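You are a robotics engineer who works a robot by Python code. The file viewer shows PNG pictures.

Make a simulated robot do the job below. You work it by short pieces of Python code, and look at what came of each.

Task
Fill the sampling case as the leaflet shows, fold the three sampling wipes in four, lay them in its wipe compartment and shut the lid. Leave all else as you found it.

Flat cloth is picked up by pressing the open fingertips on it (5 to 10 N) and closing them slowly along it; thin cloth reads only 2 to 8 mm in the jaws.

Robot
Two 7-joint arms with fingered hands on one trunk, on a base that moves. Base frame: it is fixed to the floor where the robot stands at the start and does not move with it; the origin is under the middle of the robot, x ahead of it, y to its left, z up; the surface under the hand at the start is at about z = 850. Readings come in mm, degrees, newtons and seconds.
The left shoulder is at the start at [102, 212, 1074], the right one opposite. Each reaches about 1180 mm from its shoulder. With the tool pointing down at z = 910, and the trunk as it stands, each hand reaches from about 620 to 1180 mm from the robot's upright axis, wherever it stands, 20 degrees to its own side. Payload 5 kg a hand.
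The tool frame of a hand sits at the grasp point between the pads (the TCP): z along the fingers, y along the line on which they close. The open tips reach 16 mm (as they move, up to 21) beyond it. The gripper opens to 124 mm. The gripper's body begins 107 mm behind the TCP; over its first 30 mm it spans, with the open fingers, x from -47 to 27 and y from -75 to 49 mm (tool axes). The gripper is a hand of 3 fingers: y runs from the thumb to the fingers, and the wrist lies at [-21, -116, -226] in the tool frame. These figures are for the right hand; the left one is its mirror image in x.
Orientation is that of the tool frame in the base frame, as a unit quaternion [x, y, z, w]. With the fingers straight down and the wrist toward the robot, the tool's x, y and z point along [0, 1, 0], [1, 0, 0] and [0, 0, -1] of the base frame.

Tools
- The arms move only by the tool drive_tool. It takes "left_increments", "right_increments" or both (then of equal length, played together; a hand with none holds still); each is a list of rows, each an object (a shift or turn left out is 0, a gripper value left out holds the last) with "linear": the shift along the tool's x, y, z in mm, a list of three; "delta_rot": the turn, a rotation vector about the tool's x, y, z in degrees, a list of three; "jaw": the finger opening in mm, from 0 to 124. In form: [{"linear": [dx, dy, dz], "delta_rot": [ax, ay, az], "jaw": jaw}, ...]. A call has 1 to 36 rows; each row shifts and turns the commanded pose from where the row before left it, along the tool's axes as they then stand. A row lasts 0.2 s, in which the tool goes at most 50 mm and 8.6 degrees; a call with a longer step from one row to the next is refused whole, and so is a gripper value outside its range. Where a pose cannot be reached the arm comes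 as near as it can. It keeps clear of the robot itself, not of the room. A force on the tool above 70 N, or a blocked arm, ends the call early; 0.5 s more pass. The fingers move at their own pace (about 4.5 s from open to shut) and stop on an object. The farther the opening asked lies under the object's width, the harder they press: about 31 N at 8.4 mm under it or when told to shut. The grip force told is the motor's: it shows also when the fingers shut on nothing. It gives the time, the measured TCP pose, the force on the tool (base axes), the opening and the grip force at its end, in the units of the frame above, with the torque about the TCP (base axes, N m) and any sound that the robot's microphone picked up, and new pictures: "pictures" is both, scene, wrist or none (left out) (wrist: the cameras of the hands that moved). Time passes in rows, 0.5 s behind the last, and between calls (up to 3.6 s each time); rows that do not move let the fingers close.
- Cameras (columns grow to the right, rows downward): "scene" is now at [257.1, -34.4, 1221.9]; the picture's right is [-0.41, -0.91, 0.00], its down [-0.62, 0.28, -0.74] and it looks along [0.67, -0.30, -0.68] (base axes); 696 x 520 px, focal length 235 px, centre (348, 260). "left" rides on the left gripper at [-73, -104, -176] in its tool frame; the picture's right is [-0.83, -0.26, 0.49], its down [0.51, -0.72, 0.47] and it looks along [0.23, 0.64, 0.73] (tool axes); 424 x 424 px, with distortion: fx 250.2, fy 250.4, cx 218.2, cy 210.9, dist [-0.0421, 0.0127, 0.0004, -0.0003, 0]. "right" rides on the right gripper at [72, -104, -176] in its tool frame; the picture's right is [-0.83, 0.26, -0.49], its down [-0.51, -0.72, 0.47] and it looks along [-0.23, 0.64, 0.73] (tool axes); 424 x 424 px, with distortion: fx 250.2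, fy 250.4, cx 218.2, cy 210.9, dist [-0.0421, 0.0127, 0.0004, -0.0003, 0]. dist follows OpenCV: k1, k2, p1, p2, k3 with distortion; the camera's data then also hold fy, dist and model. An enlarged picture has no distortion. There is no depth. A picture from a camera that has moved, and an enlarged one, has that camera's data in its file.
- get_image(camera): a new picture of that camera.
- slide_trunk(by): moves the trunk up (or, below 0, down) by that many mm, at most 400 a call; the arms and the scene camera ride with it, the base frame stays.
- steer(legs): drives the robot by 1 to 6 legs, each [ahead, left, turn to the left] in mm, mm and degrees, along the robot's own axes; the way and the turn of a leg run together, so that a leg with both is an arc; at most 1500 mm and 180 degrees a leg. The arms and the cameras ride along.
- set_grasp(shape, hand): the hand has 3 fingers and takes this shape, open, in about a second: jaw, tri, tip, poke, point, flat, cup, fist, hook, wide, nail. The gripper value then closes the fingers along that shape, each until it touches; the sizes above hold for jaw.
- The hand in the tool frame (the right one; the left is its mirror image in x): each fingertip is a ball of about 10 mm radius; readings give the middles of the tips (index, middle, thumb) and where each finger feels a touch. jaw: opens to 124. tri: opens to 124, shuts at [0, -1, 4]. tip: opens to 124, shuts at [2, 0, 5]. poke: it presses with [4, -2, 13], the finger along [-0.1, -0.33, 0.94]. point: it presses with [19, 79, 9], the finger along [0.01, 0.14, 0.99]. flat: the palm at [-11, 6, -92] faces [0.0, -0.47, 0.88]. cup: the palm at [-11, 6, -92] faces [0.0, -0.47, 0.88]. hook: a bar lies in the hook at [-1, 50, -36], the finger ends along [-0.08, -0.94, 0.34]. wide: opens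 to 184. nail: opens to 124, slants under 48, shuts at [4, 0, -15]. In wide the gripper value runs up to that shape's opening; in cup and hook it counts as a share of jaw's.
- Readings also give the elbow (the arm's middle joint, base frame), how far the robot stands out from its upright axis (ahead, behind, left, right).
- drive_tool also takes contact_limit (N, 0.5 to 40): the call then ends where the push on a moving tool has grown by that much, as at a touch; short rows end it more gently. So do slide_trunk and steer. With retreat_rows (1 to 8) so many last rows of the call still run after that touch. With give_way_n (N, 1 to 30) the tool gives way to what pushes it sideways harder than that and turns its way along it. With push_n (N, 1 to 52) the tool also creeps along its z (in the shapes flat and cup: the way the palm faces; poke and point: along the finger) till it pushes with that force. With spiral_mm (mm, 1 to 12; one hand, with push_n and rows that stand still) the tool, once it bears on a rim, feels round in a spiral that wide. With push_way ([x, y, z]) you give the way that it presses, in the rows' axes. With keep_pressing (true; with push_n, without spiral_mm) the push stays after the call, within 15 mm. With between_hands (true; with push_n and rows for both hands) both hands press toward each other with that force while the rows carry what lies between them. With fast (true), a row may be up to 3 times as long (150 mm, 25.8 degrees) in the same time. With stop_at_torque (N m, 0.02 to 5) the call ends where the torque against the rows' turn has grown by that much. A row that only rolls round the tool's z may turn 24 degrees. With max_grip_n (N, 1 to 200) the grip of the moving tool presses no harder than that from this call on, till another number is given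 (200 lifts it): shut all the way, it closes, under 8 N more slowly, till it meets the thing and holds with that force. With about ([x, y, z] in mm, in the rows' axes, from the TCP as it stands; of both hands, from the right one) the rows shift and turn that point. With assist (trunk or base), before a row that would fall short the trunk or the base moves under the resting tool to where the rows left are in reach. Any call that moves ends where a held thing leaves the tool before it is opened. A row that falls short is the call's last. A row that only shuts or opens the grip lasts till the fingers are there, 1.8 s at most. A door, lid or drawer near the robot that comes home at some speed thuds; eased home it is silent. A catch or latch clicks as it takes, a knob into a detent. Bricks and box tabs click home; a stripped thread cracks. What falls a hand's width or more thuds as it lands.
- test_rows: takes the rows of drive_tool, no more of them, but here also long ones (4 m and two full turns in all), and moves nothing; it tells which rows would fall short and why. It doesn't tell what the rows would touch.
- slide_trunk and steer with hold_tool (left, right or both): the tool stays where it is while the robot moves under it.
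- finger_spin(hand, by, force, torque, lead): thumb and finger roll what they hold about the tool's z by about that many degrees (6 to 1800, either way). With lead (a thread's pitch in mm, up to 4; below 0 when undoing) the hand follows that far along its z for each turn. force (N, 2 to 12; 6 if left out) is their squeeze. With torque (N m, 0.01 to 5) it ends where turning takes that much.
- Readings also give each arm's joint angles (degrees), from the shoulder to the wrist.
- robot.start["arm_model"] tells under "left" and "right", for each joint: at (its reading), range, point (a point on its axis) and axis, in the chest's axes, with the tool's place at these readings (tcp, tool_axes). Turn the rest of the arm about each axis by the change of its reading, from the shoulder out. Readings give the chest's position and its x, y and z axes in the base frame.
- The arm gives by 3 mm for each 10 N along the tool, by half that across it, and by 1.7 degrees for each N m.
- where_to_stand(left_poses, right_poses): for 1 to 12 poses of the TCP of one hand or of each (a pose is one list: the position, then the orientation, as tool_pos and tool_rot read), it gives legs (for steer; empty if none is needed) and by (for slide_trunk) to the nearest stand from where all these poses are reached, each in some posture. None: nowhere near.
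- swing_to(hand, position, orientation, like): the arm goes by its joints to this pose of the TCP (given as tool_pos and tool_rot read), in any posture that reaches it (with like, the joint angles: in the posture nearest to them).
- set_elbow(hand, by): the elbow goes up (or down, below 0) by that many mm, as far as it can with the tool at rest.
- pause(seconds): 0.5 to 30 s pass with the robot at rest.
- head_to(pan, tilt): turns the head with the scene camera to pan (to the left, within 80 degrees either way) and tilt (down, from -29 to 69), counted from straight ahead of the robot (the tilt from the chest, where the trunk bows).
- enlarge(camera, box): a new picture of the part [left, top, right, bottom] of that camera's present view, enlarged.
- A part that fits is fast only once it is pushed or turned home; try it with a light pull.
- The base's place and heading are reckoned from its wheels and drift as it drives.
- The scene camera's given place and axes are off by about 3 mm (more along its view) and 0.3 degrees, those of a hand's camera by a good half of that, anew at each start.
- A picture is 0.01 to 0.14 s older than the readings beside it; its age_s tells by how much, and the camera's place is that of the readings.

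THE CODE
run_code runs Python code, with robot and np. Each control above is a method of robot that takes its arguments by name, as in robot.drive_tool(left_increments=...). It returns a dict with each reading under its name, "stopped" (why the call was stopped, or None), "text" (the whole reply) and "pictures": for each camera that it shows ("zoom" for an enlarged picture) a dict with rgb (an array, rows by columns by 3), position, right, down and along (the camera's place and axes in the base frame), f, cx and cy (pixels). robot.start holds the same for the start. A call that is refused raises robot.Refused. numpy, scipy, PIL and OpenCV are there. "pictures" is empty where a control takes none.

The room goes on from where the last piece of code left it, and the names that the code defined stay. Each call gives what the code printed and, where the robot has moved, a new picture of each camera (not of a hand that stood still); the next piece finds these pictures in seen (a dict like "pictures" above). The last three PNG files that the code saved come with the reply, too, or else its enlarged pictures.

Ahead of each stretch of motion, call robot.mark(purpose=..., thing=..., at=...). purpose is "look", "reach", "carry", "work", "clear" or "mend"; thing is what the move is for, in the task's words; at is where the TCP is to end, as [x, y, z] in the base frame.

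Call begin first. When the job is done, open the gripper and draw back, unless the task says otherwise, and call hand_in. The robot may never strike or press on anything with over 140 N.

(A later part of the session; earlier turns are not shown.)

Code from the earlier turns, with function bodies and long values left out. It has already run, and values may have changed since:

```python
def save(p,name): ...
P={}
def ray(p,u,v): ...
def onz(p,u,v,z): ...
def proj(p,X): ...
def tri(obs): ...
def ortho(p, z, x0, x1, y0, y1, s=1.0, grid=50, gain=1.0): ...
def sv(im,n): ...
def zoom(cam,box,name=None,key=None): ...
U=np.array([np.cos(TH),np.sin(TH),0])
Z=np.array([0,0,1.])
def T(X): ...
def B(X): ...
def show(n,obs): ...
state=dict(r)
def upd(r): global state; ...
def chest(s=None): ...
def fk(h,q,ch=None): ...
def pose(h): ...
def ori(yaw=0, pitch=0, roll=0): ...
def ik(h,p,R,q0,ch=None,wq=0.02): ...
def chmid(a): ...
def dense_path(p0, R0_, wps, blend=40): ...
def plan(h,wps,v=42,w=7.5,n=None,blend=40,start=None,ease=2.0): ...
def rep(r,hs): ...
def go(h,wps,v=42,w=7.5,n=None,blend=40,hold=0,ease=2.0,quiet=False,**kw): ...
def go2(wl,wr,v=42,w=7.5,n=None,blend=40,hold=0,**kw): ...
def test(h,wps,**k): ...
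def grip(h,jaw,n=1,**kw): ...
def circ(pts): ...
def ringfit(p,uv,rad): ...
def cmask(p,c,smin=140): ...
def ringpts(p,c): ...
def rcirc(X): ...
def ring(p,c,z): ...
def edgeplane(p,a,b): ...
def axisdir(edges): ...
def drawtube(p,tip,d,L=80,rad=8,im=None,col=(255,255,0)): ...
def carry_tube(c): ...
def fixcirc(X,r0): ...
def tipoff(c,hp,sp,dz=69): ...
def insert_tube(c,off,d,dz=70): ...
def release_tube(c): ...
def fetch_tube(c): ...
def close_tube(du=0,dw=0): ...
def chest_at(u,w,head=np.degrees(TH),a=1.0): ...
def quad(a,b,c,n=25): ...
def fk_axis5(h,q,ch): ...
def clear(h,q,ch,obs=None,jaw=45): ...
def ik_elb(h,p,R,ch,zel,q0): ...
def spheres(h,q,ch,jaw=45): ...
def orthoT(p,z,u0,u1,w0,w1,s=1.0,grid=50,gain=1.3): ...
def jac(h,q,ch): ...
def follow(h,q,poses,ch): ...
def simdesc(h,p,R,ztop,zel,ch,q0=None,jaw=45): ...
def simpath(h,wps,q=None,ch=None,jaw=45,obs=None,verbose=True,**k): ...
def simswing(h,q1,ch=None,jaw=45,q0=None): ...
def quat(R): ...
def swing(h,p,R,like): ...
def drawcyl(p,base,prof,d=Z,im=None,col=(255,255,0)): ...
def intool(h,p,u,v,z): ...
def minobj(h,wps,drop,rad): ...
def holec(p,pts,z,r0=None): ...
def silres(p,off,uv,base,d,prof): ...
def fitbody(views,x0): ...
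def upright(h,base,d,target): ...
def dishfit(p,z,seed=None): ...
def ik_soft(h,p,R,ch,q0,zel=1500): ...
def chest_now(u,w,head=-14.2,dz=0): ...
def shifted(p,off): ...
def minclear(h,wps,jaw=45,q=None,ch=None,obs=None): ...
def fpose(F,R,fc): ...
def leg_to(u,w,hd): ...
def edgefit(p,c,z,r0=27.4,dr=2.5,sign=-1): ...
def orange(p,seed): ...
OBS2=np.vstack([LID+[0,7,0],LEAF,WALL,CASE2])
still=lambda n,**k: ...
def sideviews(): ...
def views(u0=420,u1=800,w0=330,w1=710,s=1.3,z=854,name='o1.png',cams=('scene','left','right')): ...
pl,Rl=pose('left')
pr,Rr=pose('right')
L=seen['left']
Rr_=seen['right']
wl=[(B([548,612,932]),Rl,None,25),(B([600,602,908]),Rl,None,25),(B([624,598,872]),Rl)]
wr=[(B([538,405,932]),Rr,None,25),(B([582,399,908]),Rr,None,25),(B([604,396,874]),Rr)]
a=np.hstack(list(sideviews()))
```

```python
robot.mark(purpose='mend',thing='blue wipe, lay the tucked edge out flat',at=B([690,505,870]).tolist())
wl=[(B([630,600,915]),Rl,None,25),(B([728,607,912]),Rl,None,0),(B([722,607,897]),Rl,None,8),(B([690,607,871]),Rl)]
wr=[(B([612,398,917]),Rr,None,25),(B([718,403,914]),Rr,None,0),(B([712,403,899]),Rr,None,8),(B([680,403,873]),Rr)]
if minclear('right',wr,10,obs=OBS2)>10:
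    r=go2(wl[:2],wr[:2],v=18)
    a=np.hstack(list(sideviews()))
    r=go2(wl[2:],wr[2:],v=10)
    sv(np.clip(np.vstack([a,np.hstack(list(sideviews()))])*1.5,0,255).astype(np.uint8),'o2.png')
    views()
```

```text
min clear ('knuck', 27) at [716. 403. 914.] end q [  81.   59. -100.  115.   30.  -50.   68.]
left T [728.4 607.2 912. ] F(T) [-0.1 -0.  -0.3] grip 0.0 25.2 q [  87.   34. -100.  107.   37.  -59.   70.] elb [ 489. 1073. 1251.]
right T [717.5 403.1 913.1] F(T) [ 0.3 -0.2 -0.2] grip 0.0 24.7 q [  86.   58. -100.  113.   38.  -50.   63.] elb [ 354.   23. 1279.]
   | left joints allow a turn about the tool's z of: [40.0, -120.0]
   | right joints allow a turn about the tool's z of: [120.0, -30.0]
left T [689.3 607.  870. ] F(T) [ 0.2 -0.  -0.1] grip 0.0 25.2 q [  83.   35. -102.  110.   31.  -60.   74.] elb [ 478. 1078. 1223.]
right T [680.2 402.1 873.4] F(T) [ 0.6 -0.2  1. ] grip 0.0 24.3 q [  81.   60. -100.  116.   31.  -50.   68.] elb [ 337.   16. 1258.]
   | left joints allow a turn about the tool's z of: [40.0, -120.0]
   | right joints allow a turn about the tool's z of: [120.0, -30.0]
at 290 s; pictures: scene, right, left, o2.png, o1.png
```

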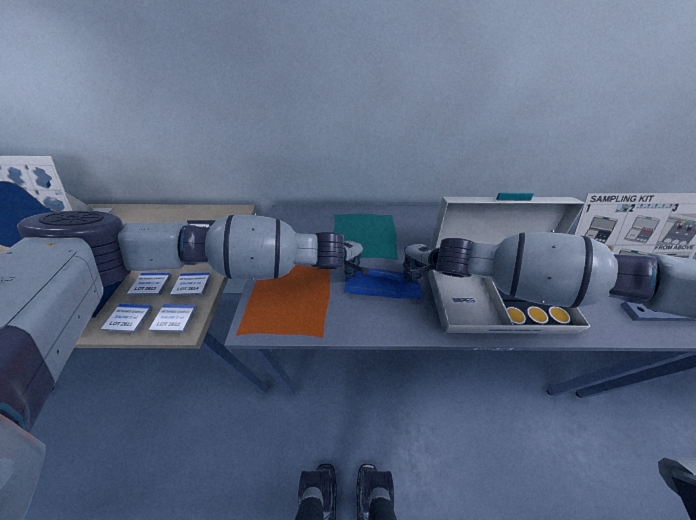

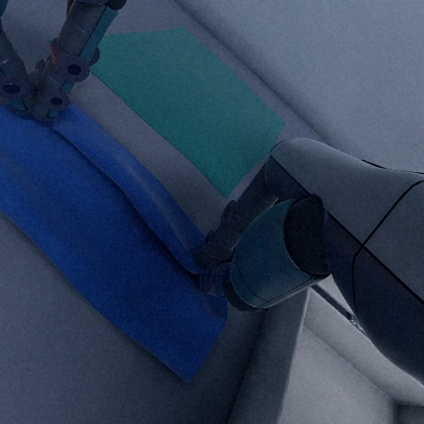

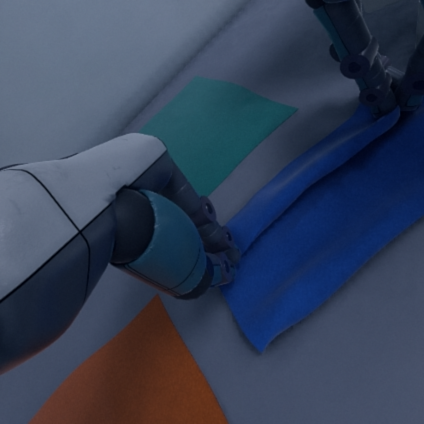

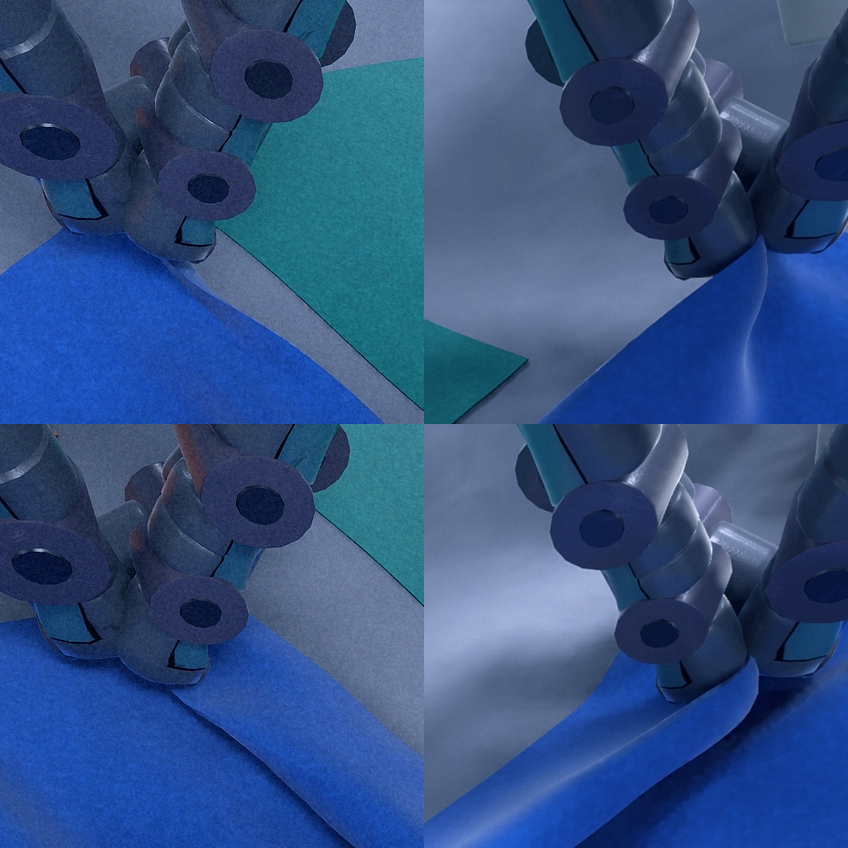

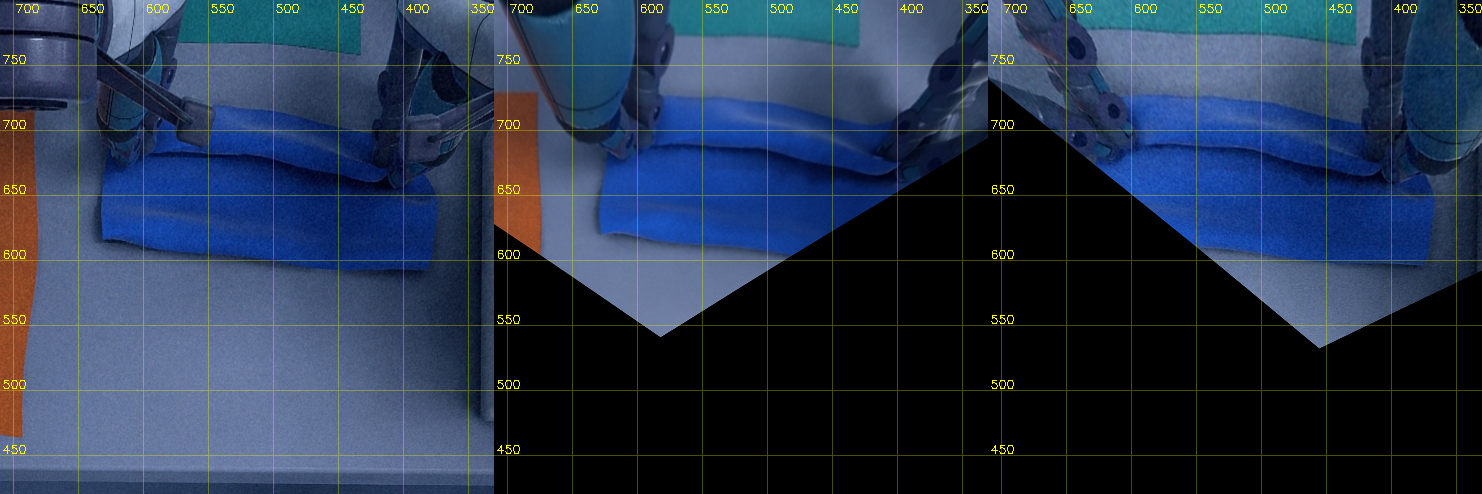

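```python
def rows_world(h,steps):
    R=pose(h)[1]; out=[]
    for dv,j in steps:
        row={'linear':(R.T@np.array(dv,float)).tolist()}
        if j is not None: row['jaw']=float(j)
        out.append(row)
    return out
st=[(U*2-Z*1.5,26)]+[(U*3,None)]*5+[(Z*0,None)]
r=upd(robot.drive_tool(left_increments=rows_world('left',st),right_increments=rows_world('right',st))); rep(r,['left','right'])
pl,_=pose('left'); pr,_=pose('right')
r=go2([(pl+Z*22,Rl)],[(pr+Z*22,Rr)],v=12)
sv(np.clip(np.hstack(list(sideviews()))*1.5,0,255).astype(np.uint8),'o2.png')
views(u0=520,u1=800)
```

```text
left T [706.  607.1 869. ] F(T) [ 0.   0.2 -0.1] grip 24.9 0.0 q [  84.   34. -102.  107.   32.  -58.   73.] elb [ 481. 1072. 1226.]
right T [696.9 402.8 871.6] F(T) [0. 0. 0.] grip 26.8 0.1 q [  82.   58. -100.  113.   32.  -49.   67.] elb [ 347.   22. 1260.]
   | left joints allow a turn about the tool's z of: [40.0, -120.0]
   | right joints allow a turn about the tool's z of: [120.0, -30.0]
left T [706.3 607.1 890.8] F(T) [ 0.  -0.2 -0.4] grip 24.9 0.0 q [  85.   35. -101.  109.   33.  -60.   73.] elb [ 482. 1077. 1234.]
right T [696.4 403.  893.5] F(T) [ 0.6 -0.5 -0.4] grip 26.8 0.1 q [  84.   59. -100.  115.   34.  -50.   66.] elb [ 345.   19. 1268.]
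   | left joints allow a turn about the tool's z of: [40.0, -120.0]
   | right joints allow a turn about the tool's z of: [120.0, -30.0]
at 293 s; pictures: scene, right, left, o2.png, o1.png
```

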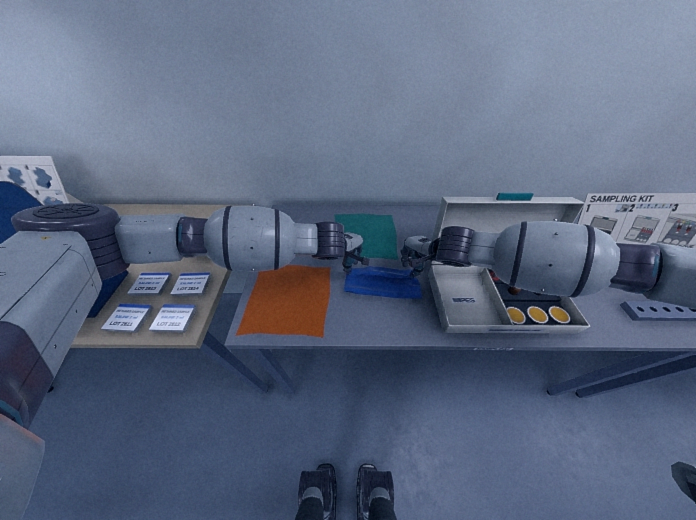

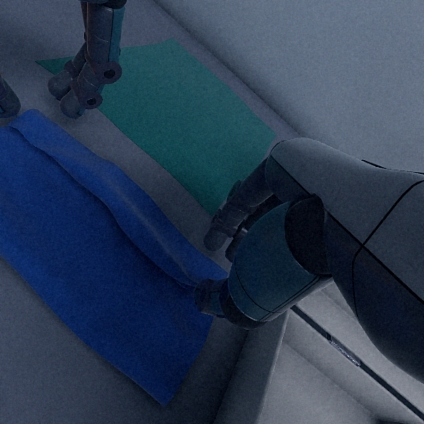

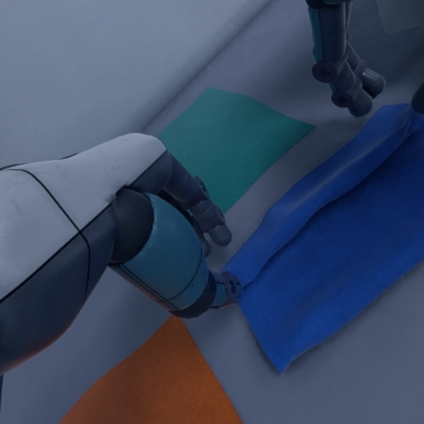

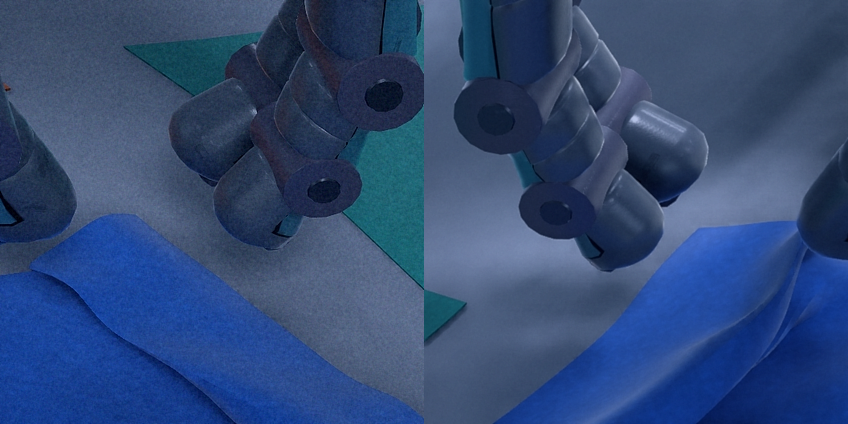

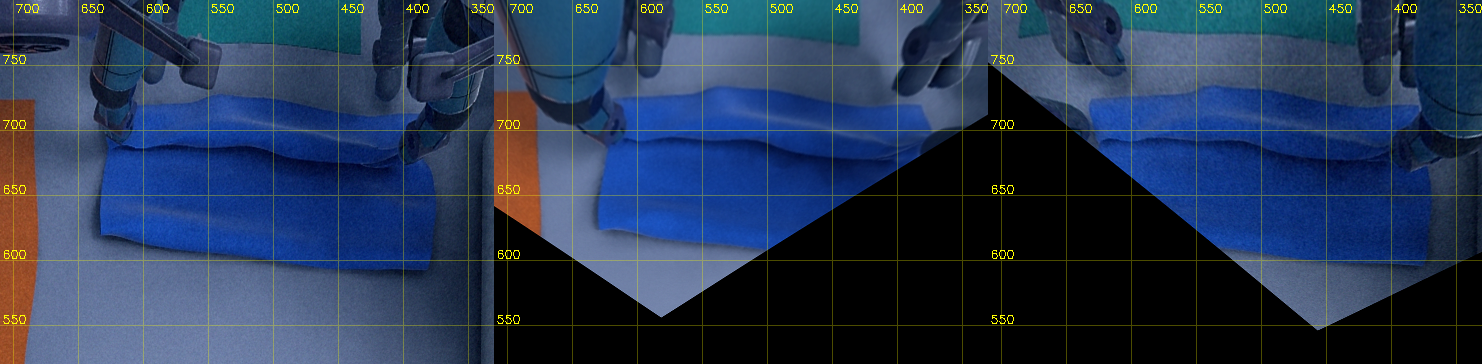

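```python
RL1=ori(-15,3); RR1=ori(12,3)
robot.mark(purpose='mend',thing='blue wipe, smooth out the pleat',at=B([692,505,870]).tolist())
go2([(B([695,600,876]),RL1)],[(B([688,404,878]),RR1)],v=10)
r=upd(robot.drive_tool(left_increments=still(4),right_increments=still(4),push_n=3)); rep(r,['left','right'])
rows=[{'jaw':84.0}]+still(4)
r=upd(robot.drive_tool(left_increments=rows,right_increments=rows,push_n=3)); rep(r,['left','right'])
sv(np.clip(np.hstack(list(sideviews()))*1.5,0,255).astype(np.uint8),'o2.png')
views(u0=520,u1=800)
```

```text
left T [694.6 599.7 876.1] F(T) [0.  0.  0.1] grip 24.9 0.0 q [  82.   34. -101.  110.   26.  -64.   80.] elb [ 480. 1069. 1214.]
right T [688.5 403.4 877.7] F(T) [ 0.4 -0.5 -0.1] grip 26.8 0.0 q [ 81.  60. -99. 116.  28. -49.  69.] elb [ 335.   15. 1256.]
   | left joints allow a turn about the tool's z of: [50.0, -110.0]
   | right joints allow a turn about the tool's z of: [120.0, -40.0]
left T [695.5 600.  871.5] F(T) [-0.1 -0.2  0. ] grip 24.9 0.1 q [  82.   34. -101.  110.   26.  -64.   80.] elb [ 479. 1069. 1211.]
right T [688.5 403.2 873.1] F(T) [ 0.3 -0.  -0.1] grip 26.8 0.0 q [ 80.  60. -99. 115.  27. -49.  69.] elb [ 335.   15. 1254.]
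   | left_mean force: [-0.07, 0.01, 0.08]
   | right_mean force: [0.41, -0.27, -0.1]
   | left joints allow a turn about the tool's z of: [50.0, -110.0]
   | right joints allow a turn about the tool's z of: [120.0, -40.0]
left T [694.5 598.9 867.3] F(T) [-1.  -1.2  5.8] grip 85.8 0.1 q [  82.   33. -101.  109.   26.  -64.   80.] elb [ 480. 1067. 1209.]
right T [688.  404.1 869.9] F(T) [-0.1  0.5  2.8] grip 84.9 0.1 q [ 80.  59. -99. 115.  28. -49.  69.] elb [ 337.   18. 1252.]
   | left_mean force: [-0.37, -0.94, 3.22]
   | right_mean force: [0.44, 0.75, 3.34]
   | left joints allow a turn about the tool's z of: [50.0, -110.0]
   | right joints allow a turn about the tool's z of: [120.0, -40.0]
at 298 s; pictures: scene, right, left, o2.png, o1.png
```

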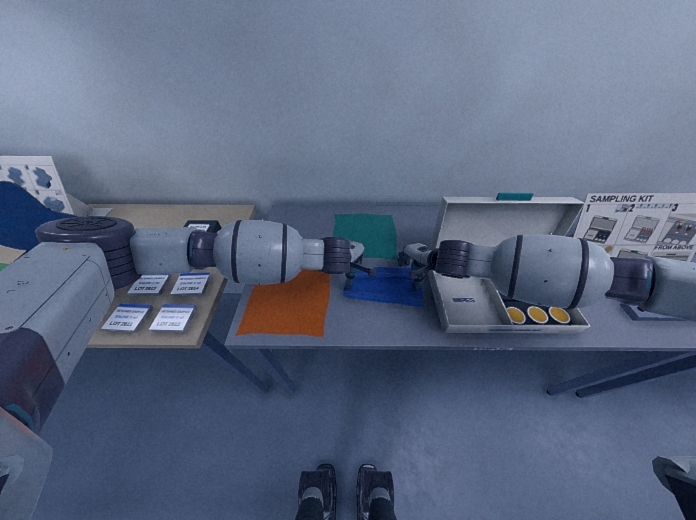

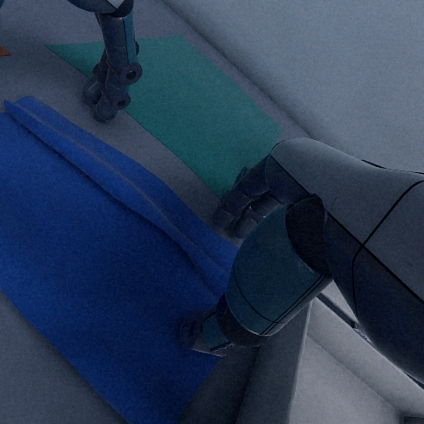

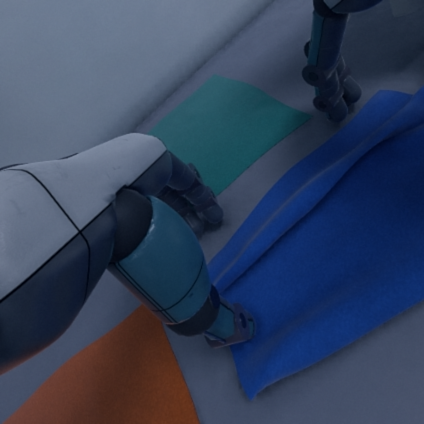

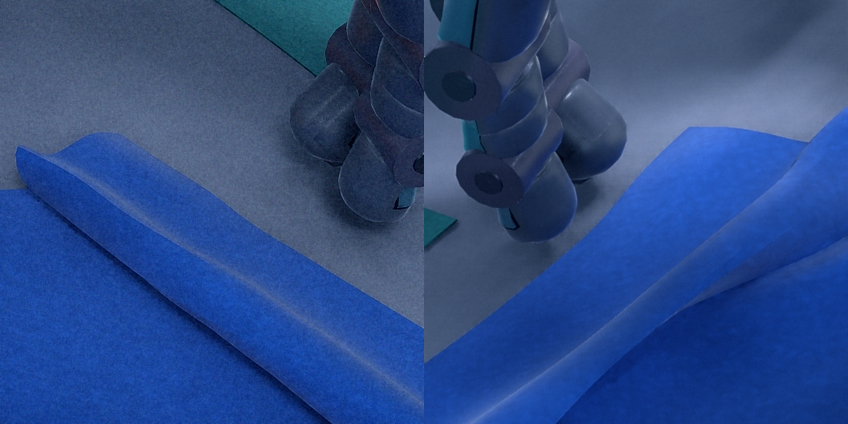

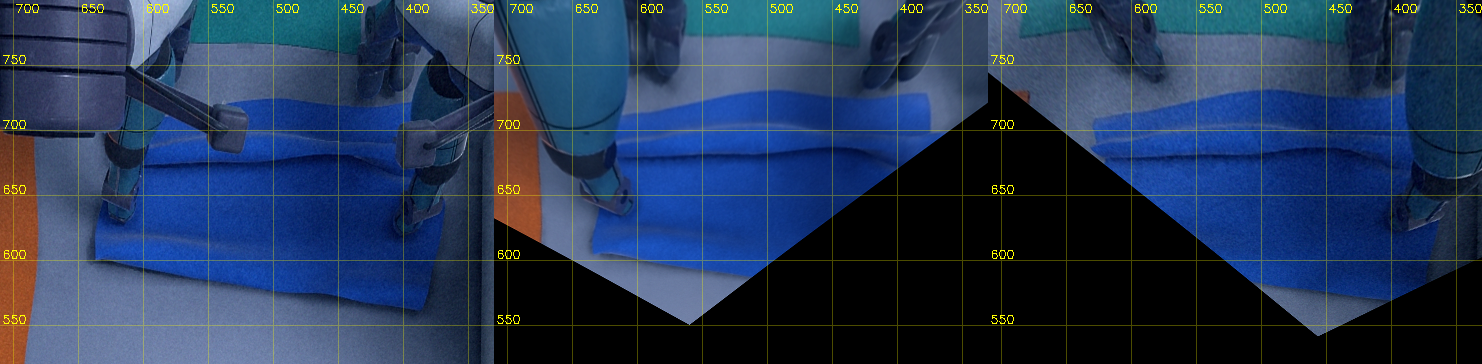

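```python
RL2=ori(-12,-3.0); pl,Rl=pose('left')
tgt=B([703,590,0])-RL2@np.array([-11,31,0]); tgt[2]=874
print(T(tgt))
go('left',[(pl+Z*16,Rl,38,6),(tgt+Z*10,RL2,None,5)],v=8,hold=4)
go('left',[(tgt-Z*4,RL2)],v=6)
r=upd(robot.drive_tool(left_increments=still(5),push_n=5)); rep(r,['left'])
a=next(sideviews())
rows=[{'jaw':100.0}]+still(4)
r=upd(robot.drive_tool(left_increments=rows,push_n=5)); rep(r,['left'])
sv(np.clip(np.hstack([a]+list(sideviews()))*1.5,0,255).astype(np.uint8),'o2.png')
views(u0=520,u1=800)
```

```text
[675.  607.2 874. ]
left T [675.7 608.2 882.6] F(T) [ 0.2 -0.1  0.2] grip 37.8 0.0 q [ 83.  34. -99. 112.  33. -68.  80.] elb [ 481. 1072. 1218.]
   | left_mean force: [0.26, -0.24, 0.04]
   | right_mean force: [0.3, -0.66, 2.77]
   | left joints allow a turn about the tool's z of: [50.0, -110.0]
left T [675.  607.3 869.5] F(T) [0.3 0.1 0.2] grip 37.8 0.1 q [  82.   33. -100.  110.   33.  -68.   80.] elb [ 482. 1066. 1214.]
   | left joints allow a turn about the tool's z of: [50.0, -110.0]
left T [675.3 606.6 866.7] F(T) [0.5 0.1 7. ] grip 37.0 0.2 q [  82.   33. -100.  110.   32.  -68.   80.] elb [ 481. 1065. 1211.]
   | left_mean force: [0.51, 0.15, 4.19]
   | left_touch: [[-13.0, 29.4, 16.4], -, -]
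   | right_mean force: [0.6, -0.38, 3.35]
   | left joints allow a turn about the tool's z of: [50.0, -110.0]
left T [675.3 607.1 867.2] F(T) [ 0.7 -0.2  5.1] grip 97.9 0.1 q [  82.   33. -100.  110.   32.  -68.   80.] elb [ 481. 1066. 1211.]
   | left_mean force: [0.68, -0.46, 5.47]
   | right_mean force: [0.64, -0.09, 3.23]
   | left joints allow a turn about the tool's z of: [50.0, -110.0]
at 305 s; pictures: scene, left, o2.png, o1.png
```

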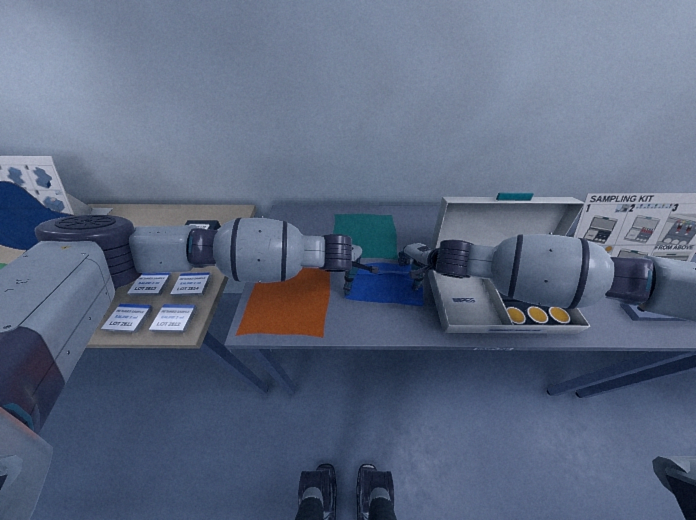

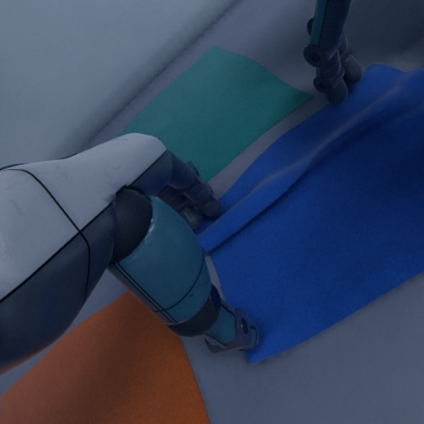

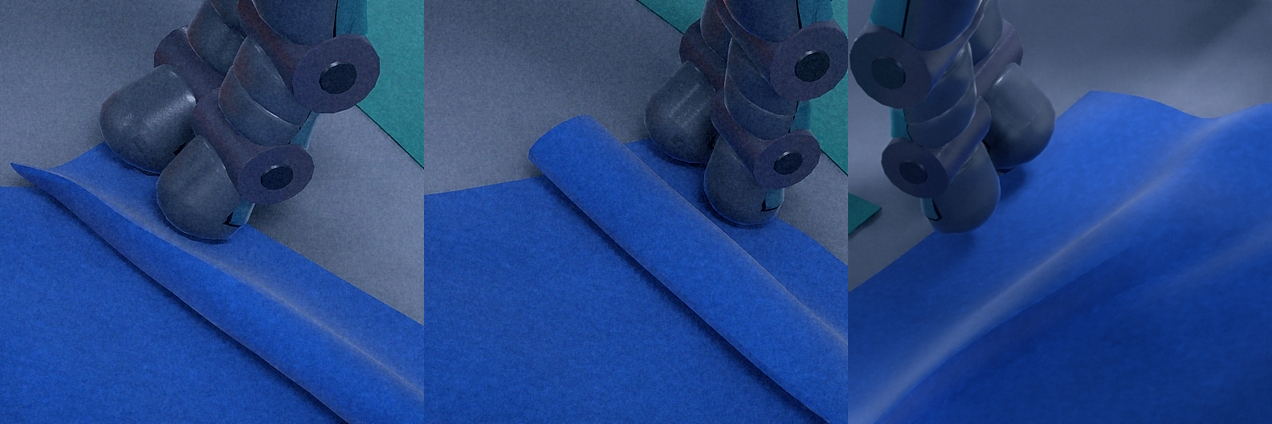

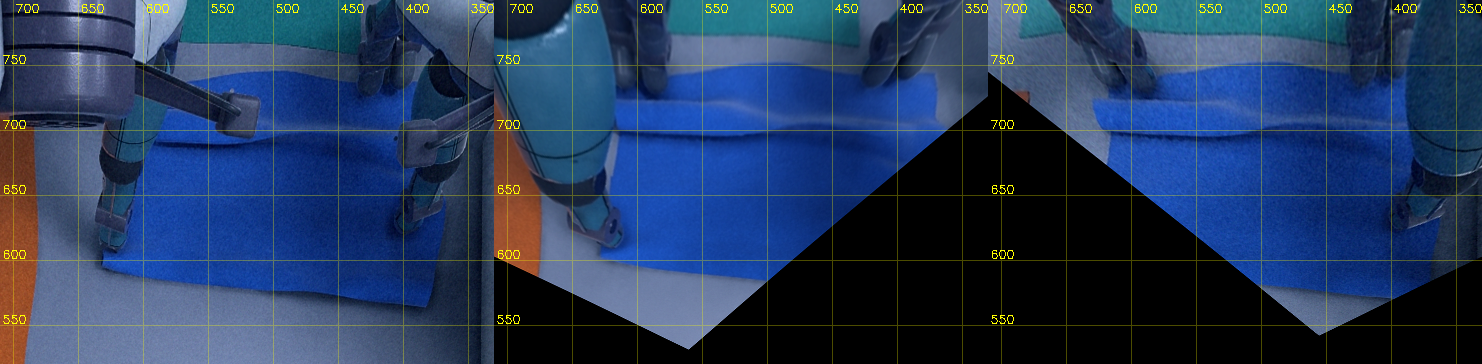

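```python
r=upd(robot.drive_tool(left_increments=[{'jaw':124.0}]+still(2),push_n=5)); rep(r,['left'])
pl,Rl=pose('left'); pr,Rr=pose('right')
RL0=ori(-18,0.4); RR0=ori(12,0.7)
robot.mark(purpose='reach',thing='far corners of the blue wipe',at=B([725,500,866]).tolist())
r=go2([(pl+Z*22,Rl,None,8),(B([700,598,892]),RL0,18,10),(B([728,594,888]),RL0)],[(pr+Z*22,Rr,None,8),(B([700,400,894]),RR0,18,10),(B([720,398,890]),RR0)],v=4,hold=3)
sv(np.clip(np.hstack(list(sideviews()))*1.5,0,255).astype(np.uint8),'o2.png')
views(u0=520,u1=800)
print(state['left_fingertips'],state['right_fingertips'])
```

```text
left T [674.9 607.2 868.1] F(T) [-0.6 -0.4  4.8] grip 117.3 0.1 q [  82.   33. -100.  110.   32.  -68.   80.] elb [ 481. 1066. 1211.]
   | left_mean force: [-0.57, -0.2, 5.03]
   | right_mean force: [0.42, -0.12, 2.35]
   | left joints allow a turn about the tool's z of: [50.0, -110.0]
left T [727.8 594.  884.7] F(T) [-0.1  0.2  0. ] grip 17.6 0.1 q [ 84.  32. -99. 104.  35. -61.  72.] elb [ 490. 1057. 1224.]
right T [719.9 397.8 889. ] F(T) [0.4 0.  0. ] grip 17.4 0.0 q [ 83.  58. -98. 111.  36. -48.  63.] elb [ 351.   23. 1263.]
   | left_mean force: [-0.04, 0.14, 0.06]
   | right_mean force: [0.27, -0.13, 0.02]
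   | left joints allow a turn about the tool's z of: [40.0, -120.0]
   | right joints allow a turn about the tool's z of: [130.0, -30.0]
[[-8.6, 18.0, 4.6], [15.7, 18.1, 4.6], [0.3, -20.4, 4.2]] [[8.9, 18.9, 4.5], [-16.1, 18.3, 4.7], [-0.3, -19.7, 4.2]]
at 316 s; pictures: scene, right, left, o2.png, o1.png
```

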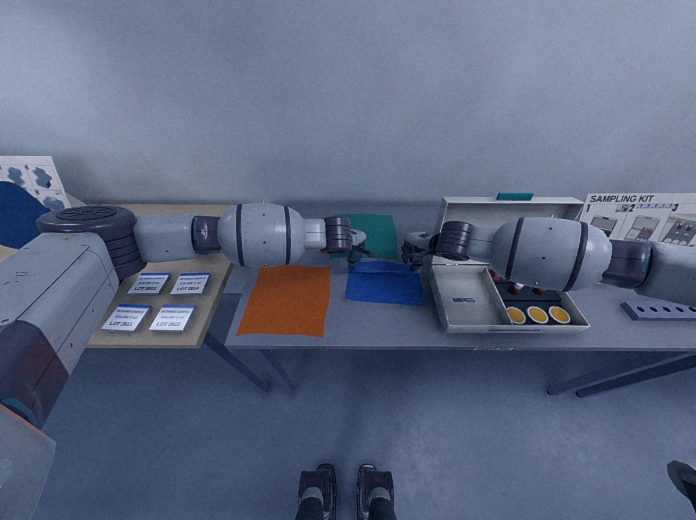

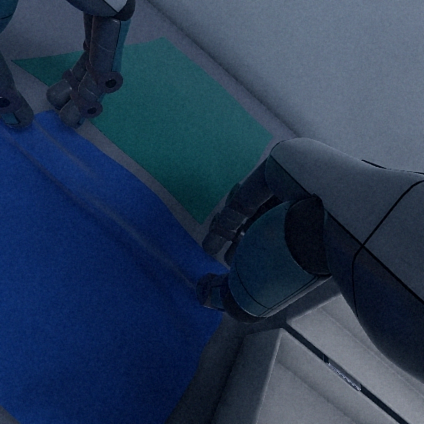

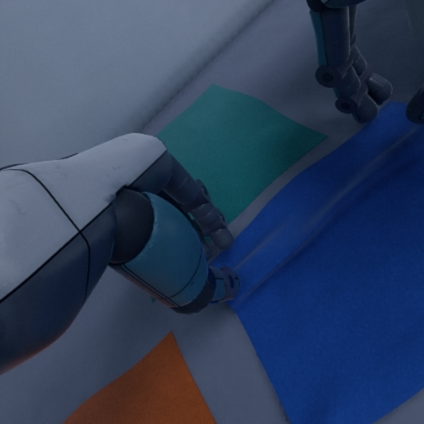

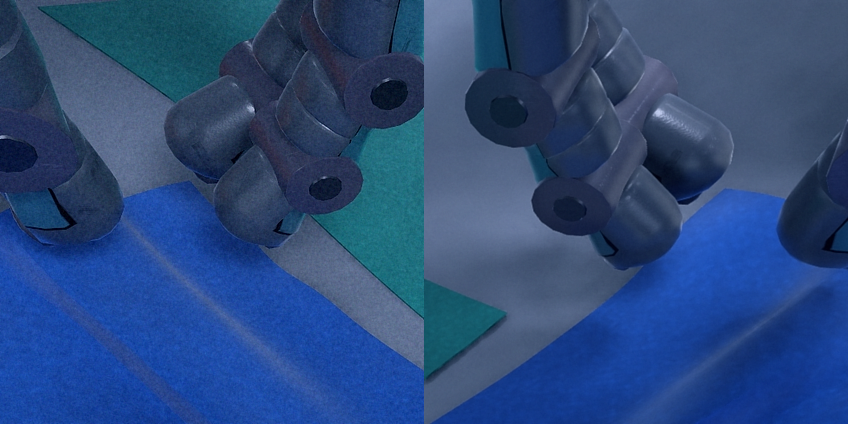

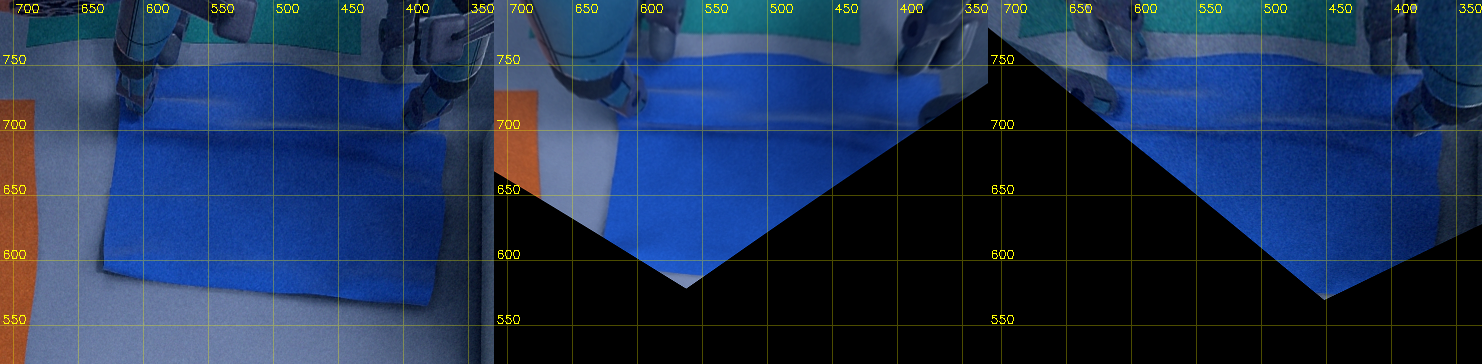

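```python
def pinch2(pl,Rl,pr,Rr,F=7,zl=868.5,zr=870.5):
    go2([(B([*pl,zl+6]),Rl,None,4),(B([*pl,zl]),Rl)],[(B([*pr,zr+6]),Rr,None,4),(B([*pr,zr]),Rr)],v=10)
    r=upd(robot.drive_tool(left_increments=still(4),right_increments=still(4),push_n=F)); rep(r,['left','right'])
    rows=[{'jaw':0.0}]+still(3)
    r=upd(robot.drive_tool(left_increments=rows,right_increments=rows,push_n=F,max_grip_n=25)); rep(r,['left','right'])
    print(state['left_fingertips'],state['right_fingertips'])
pinch2([731,596],RL0,[721.5,393],RR0)
a=np.hstack(list(sideviews()))
pl,Rl=pose('left'); pr,Rr=pose('right')
robot.mark(purpose='work',thing='fold the blue wipe in half',at=B([670,500,875]).tolist())
r=go2([(pl+Z*32-U*6,Rl)],[(pr+Z*32-U*6,Rr)],v=10)
sv(np.clip(np.vstack([a,np.hstack(list(sideviews()))])*1.5,0,255).astype(np.uint8),'o2.png')
views(u0=520,u1=800)
```

```text
left T [731.5 596.7 869.3] F(T) [-0.1 -0.1  0. ] grip 17.6 0.1 q [  83.   32. -100.  103.   32.  -59.   73.] elb [ 489. 1056. 1218.]
right T [721.6 393.8 871.5] F(T) [0.6 0.  0. ] grip 17.4 0.0 q [ 82.  58. -99. 110.  35. -47.  64.] elb [ 352.   26. 1258.]
   | left joints allow a turn about the tool's z of: [40.0, -120.0]
   | right joints allow a turn about the tool's z of: [130.0, -30.0]
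left T [730.3 596.4 865.2] F(T) [0.2 0.5 9. ] grip 18.0 0.1 q [  83.   32. -100.  103.   32.  -58.   72.] elb [ 489. 1055. 1215.]
right T [721.  394.1 868. ] F(T) [-0.8 -0.7  9.5] grip 17.6 0.1 q [ 82.  57. -99. 109.  35. -46.  64.] elb [ 353.   27. 1256.]
   | left_mean force: [0.09, 0.22, 4.55]
   | left_touch: [-, -, [-3.8, -23.2, 15.6]]
   | right_mean force: [-0.07, -0.44, 4.64]
   | right_touch: [-, -, [3.8, -24.2, 15.6]]
   | left joints allow a turn about the tool's z of: [40.0, -120.0]
   | right joints allow a turn about the tool's z of: [130.0, -30.0]
left T [730.4 595.9 865.3] F(T) [0.6 0.4 7.2] grip 0.0 25.2 q [  83.   32. -100.  103.   32.  -59.   73.] elb [ 489. 1055. 1214.]
right T [721.  394.5 868.1] F(T) [-1.4  0.4  7.6] grip 0.0 25.1 q [ 82.  57. -99. 109.  35. -46.  64.] elb [ 353.   27. 1256.]
   | left_mean force: [-0.24, 0.12, 5.82]
   | right_mean force: [-1.26, 0.98, 6.33]
   | left joints allow a turn about the tool's z of: [40.0, -120.0]
   | right joints allow a turn about the tool's z of: [130.0, -30.0]
[[-8.6, 3.8, 4.8], [15.7, 1.1, 5.0], [1.0, -6.6, 3.4]] [[8.3, 2.7, 5.8], [-14.7, 0.3, 3.8], [-0.9, -7.4, 3.3]]
left T [725.1 596.8 894.1] F(T) [0.2 0.  0. ] grip 0.0 24.9 q [ 84.  33. -98. 106.  34. -61.  72.] elb [ 488. 1063. 1226.]
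right T [715.7 393.6 896.4] F(T) [ 0.3 -0.   0.3] grip 0.0 3.2 q [ 83.  59. -98. 112.  37. -49.  63.] elb [ 346.   19. 1267.]
   | left joints allow a turn about the tool's z of: [40.0, -120.0]
   | right joints allow a turn about the tool's z of: [130.0, -30.0]
at 324 s; pictures: scene, right, left, o2.png, o1.png
```

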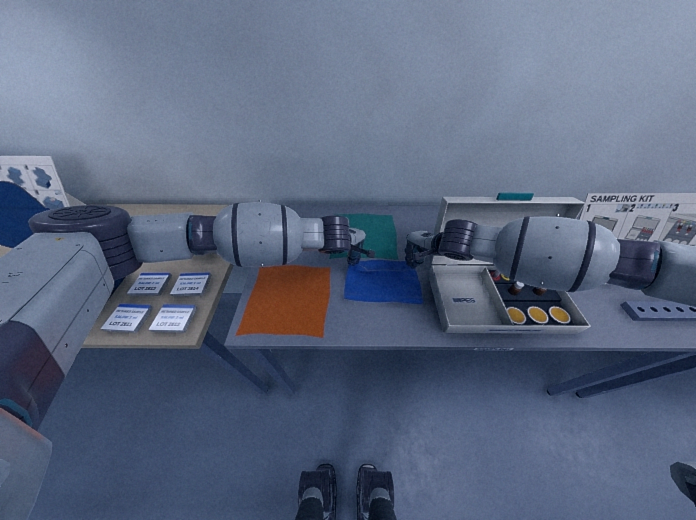

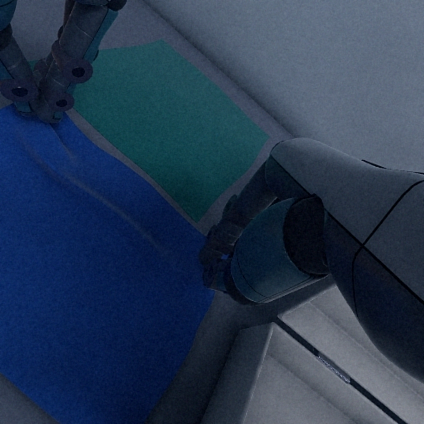

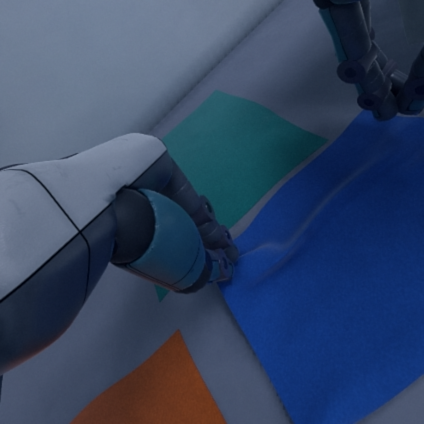

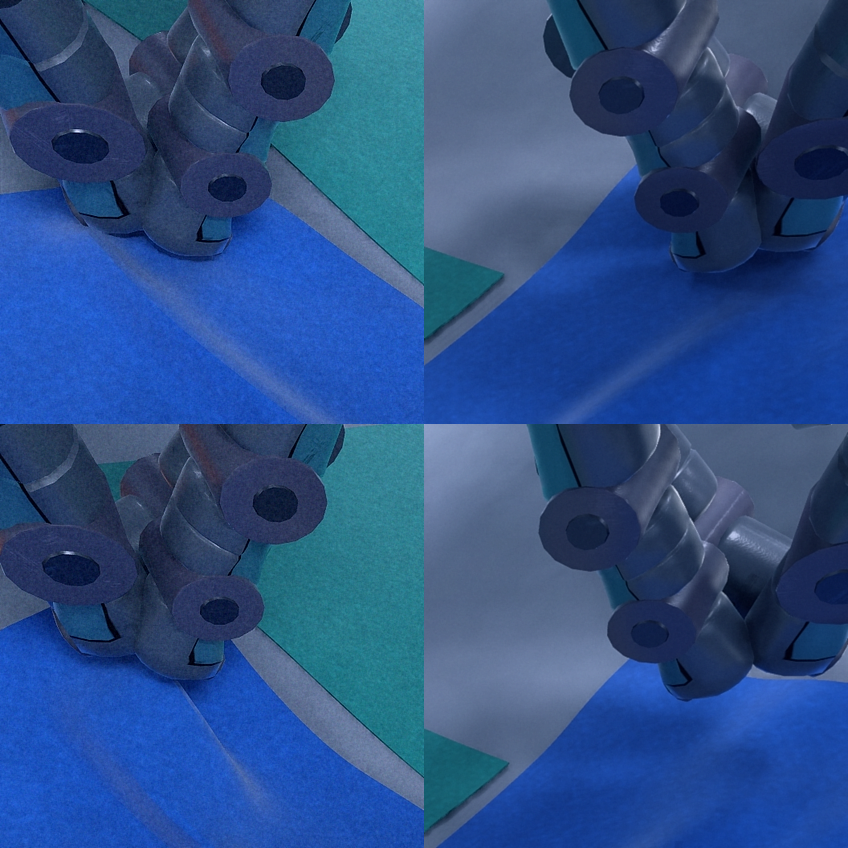

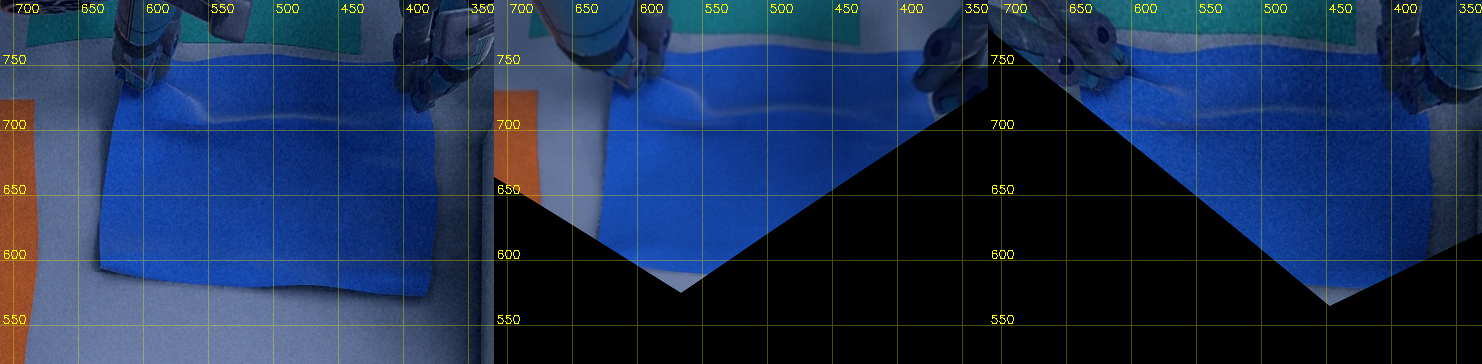

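```python
views(520,860,330,690,1.5)
sv(np.clip(np.hstack(list(sideviews()))*1.5,0,255).astype(np.uint8),'o2.png')
p=robot.get_image(camera='scene')['pictures']['scene']; save(p,'o3.png')
rep({'text':''},['left','right'])
```

```text
left T [725.1 596.8 894.1] F(T) [0.2 0.  0. ] grip 0.0 24.9 q [ 84.  33. -98. 106.  34. -61.  72.] elb [ 488. 1063. 1226.]
right T [715.7 393.6 896.4] F(T) [ 0.3 -0.   0.3] grip 0.0 3.2 q [ 83.  59. -98. 112.  37. -49.  63.] elb [ 346.   19. 1267.]
at 324 s; pictures: o1.png, o2.png, o3.png
```

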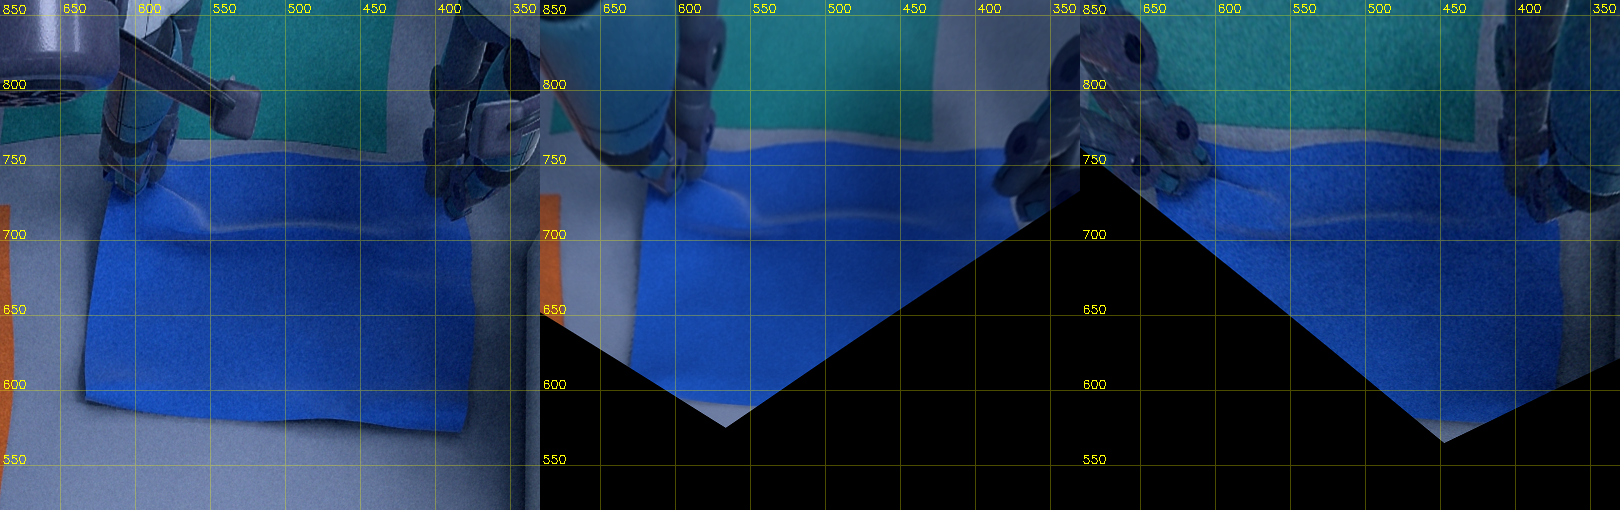

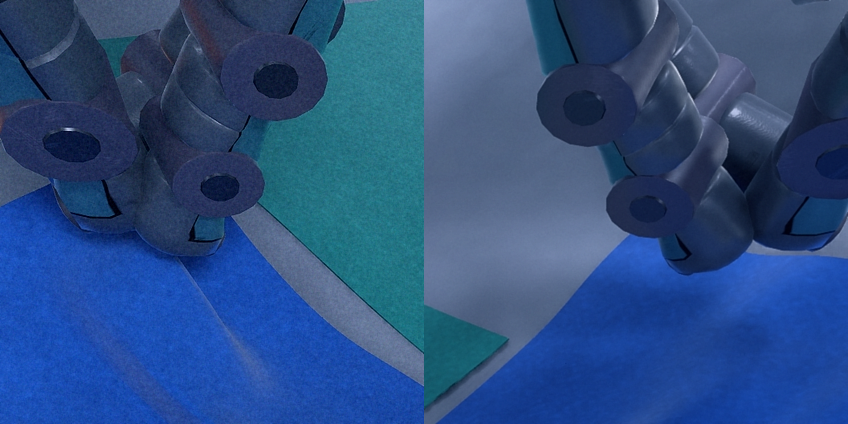

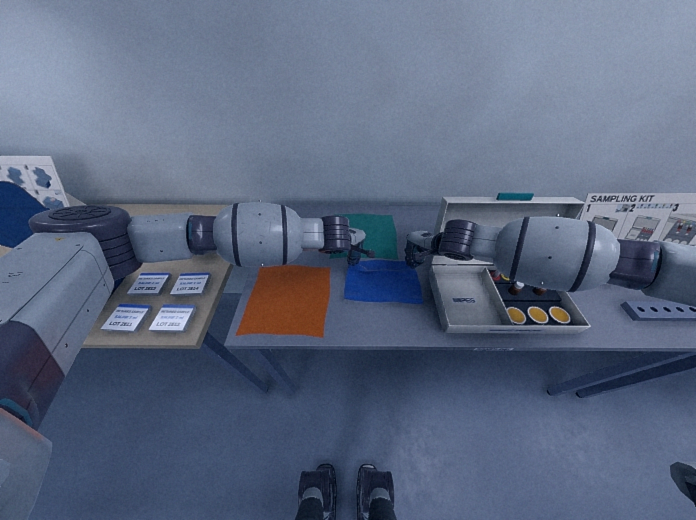

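```python
def bal(h,t0,f0):
    p,R=pose(h); dt=R.T@(np.array(state[h+'_torque'])-t0); df=R.T@(np.array(state[h+'_wrist_force'])-f0)
    # centre of pressure in tool x,y on the plane z=16
    fz=df[2]; y=(dt[0]*1000+16*df[1])/fz; x=(-dt[1]*1000+16*df[0])/fz
    return np.round([x,y],1),df.round(1)
def touches(r,h): return r.get(h+'_touch')
robot.mark(purpose='mend',thing='blue sampling wipe (far-right corner, missed pinch)',at=B([727,398,868]).tolist())
Rr=ori(12,-0.3)
r=go('right',[(B([724,397,888]),Rr,28,6),(B([727,398,873]),Rr)],v=8,n=7,hold=2)
print(state['right_fingertips'])
t0=np.array(state['right_torque']); f0=np.array(state['right_wrist_force'])
r=upd(robot.drive_tool(right_increments=still(5),push_n=7)); rep(r,['right']); print(bal('right',t0,f0),touches(r,'right'))
sv(np.clip(np.hstack(list(sideviews()))*1.5,0,255).astype(np.uint8),'o2.png')
```

```text
right T [727.7 398.1 873.5] F(T) [ 0.4  0.  -0.1] grip 28.6 0.0 q [ 83.  56. -99. 108.  37. -48.  62.] elb [ 361.   32. 1259.]
   | left_mean force: [0.08, 0.14, -0.18]
   | right_mean force: [0.44, -0.12, -0.12]
   | right joints allow a turn about the tool's z of: [130.0, -30.0]
[[8.8, 22.9, 4.8], [-16.6, 24.2, 4.0], [0.2, -25.4, 4.0]]
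right T [727.8 398.1 867.7] F(T) [ 0.4 -0.8  8.1] grip 29.7 0.0 q [ 82.  56. -99. 108.  36. -47.  63.] elb [ 361.   33. 1255.]
   | left_mean force: [0.07, 0.16, -0.13]
   | right_mean force: [0.54, -0.48, 5.05]
   | right_touch: [-, -, [4.5, -29.2, 15.9]]
   | right joints allow a turn about the tool's z of: [130.0, -30.0]
(array([ 7.2, 18.4]), array([-0.8, -0.1, -8.2])) [None, None, [4.5, -29.2, 15.9]]
at 327 s; pictures: scene, right, o2.png
```

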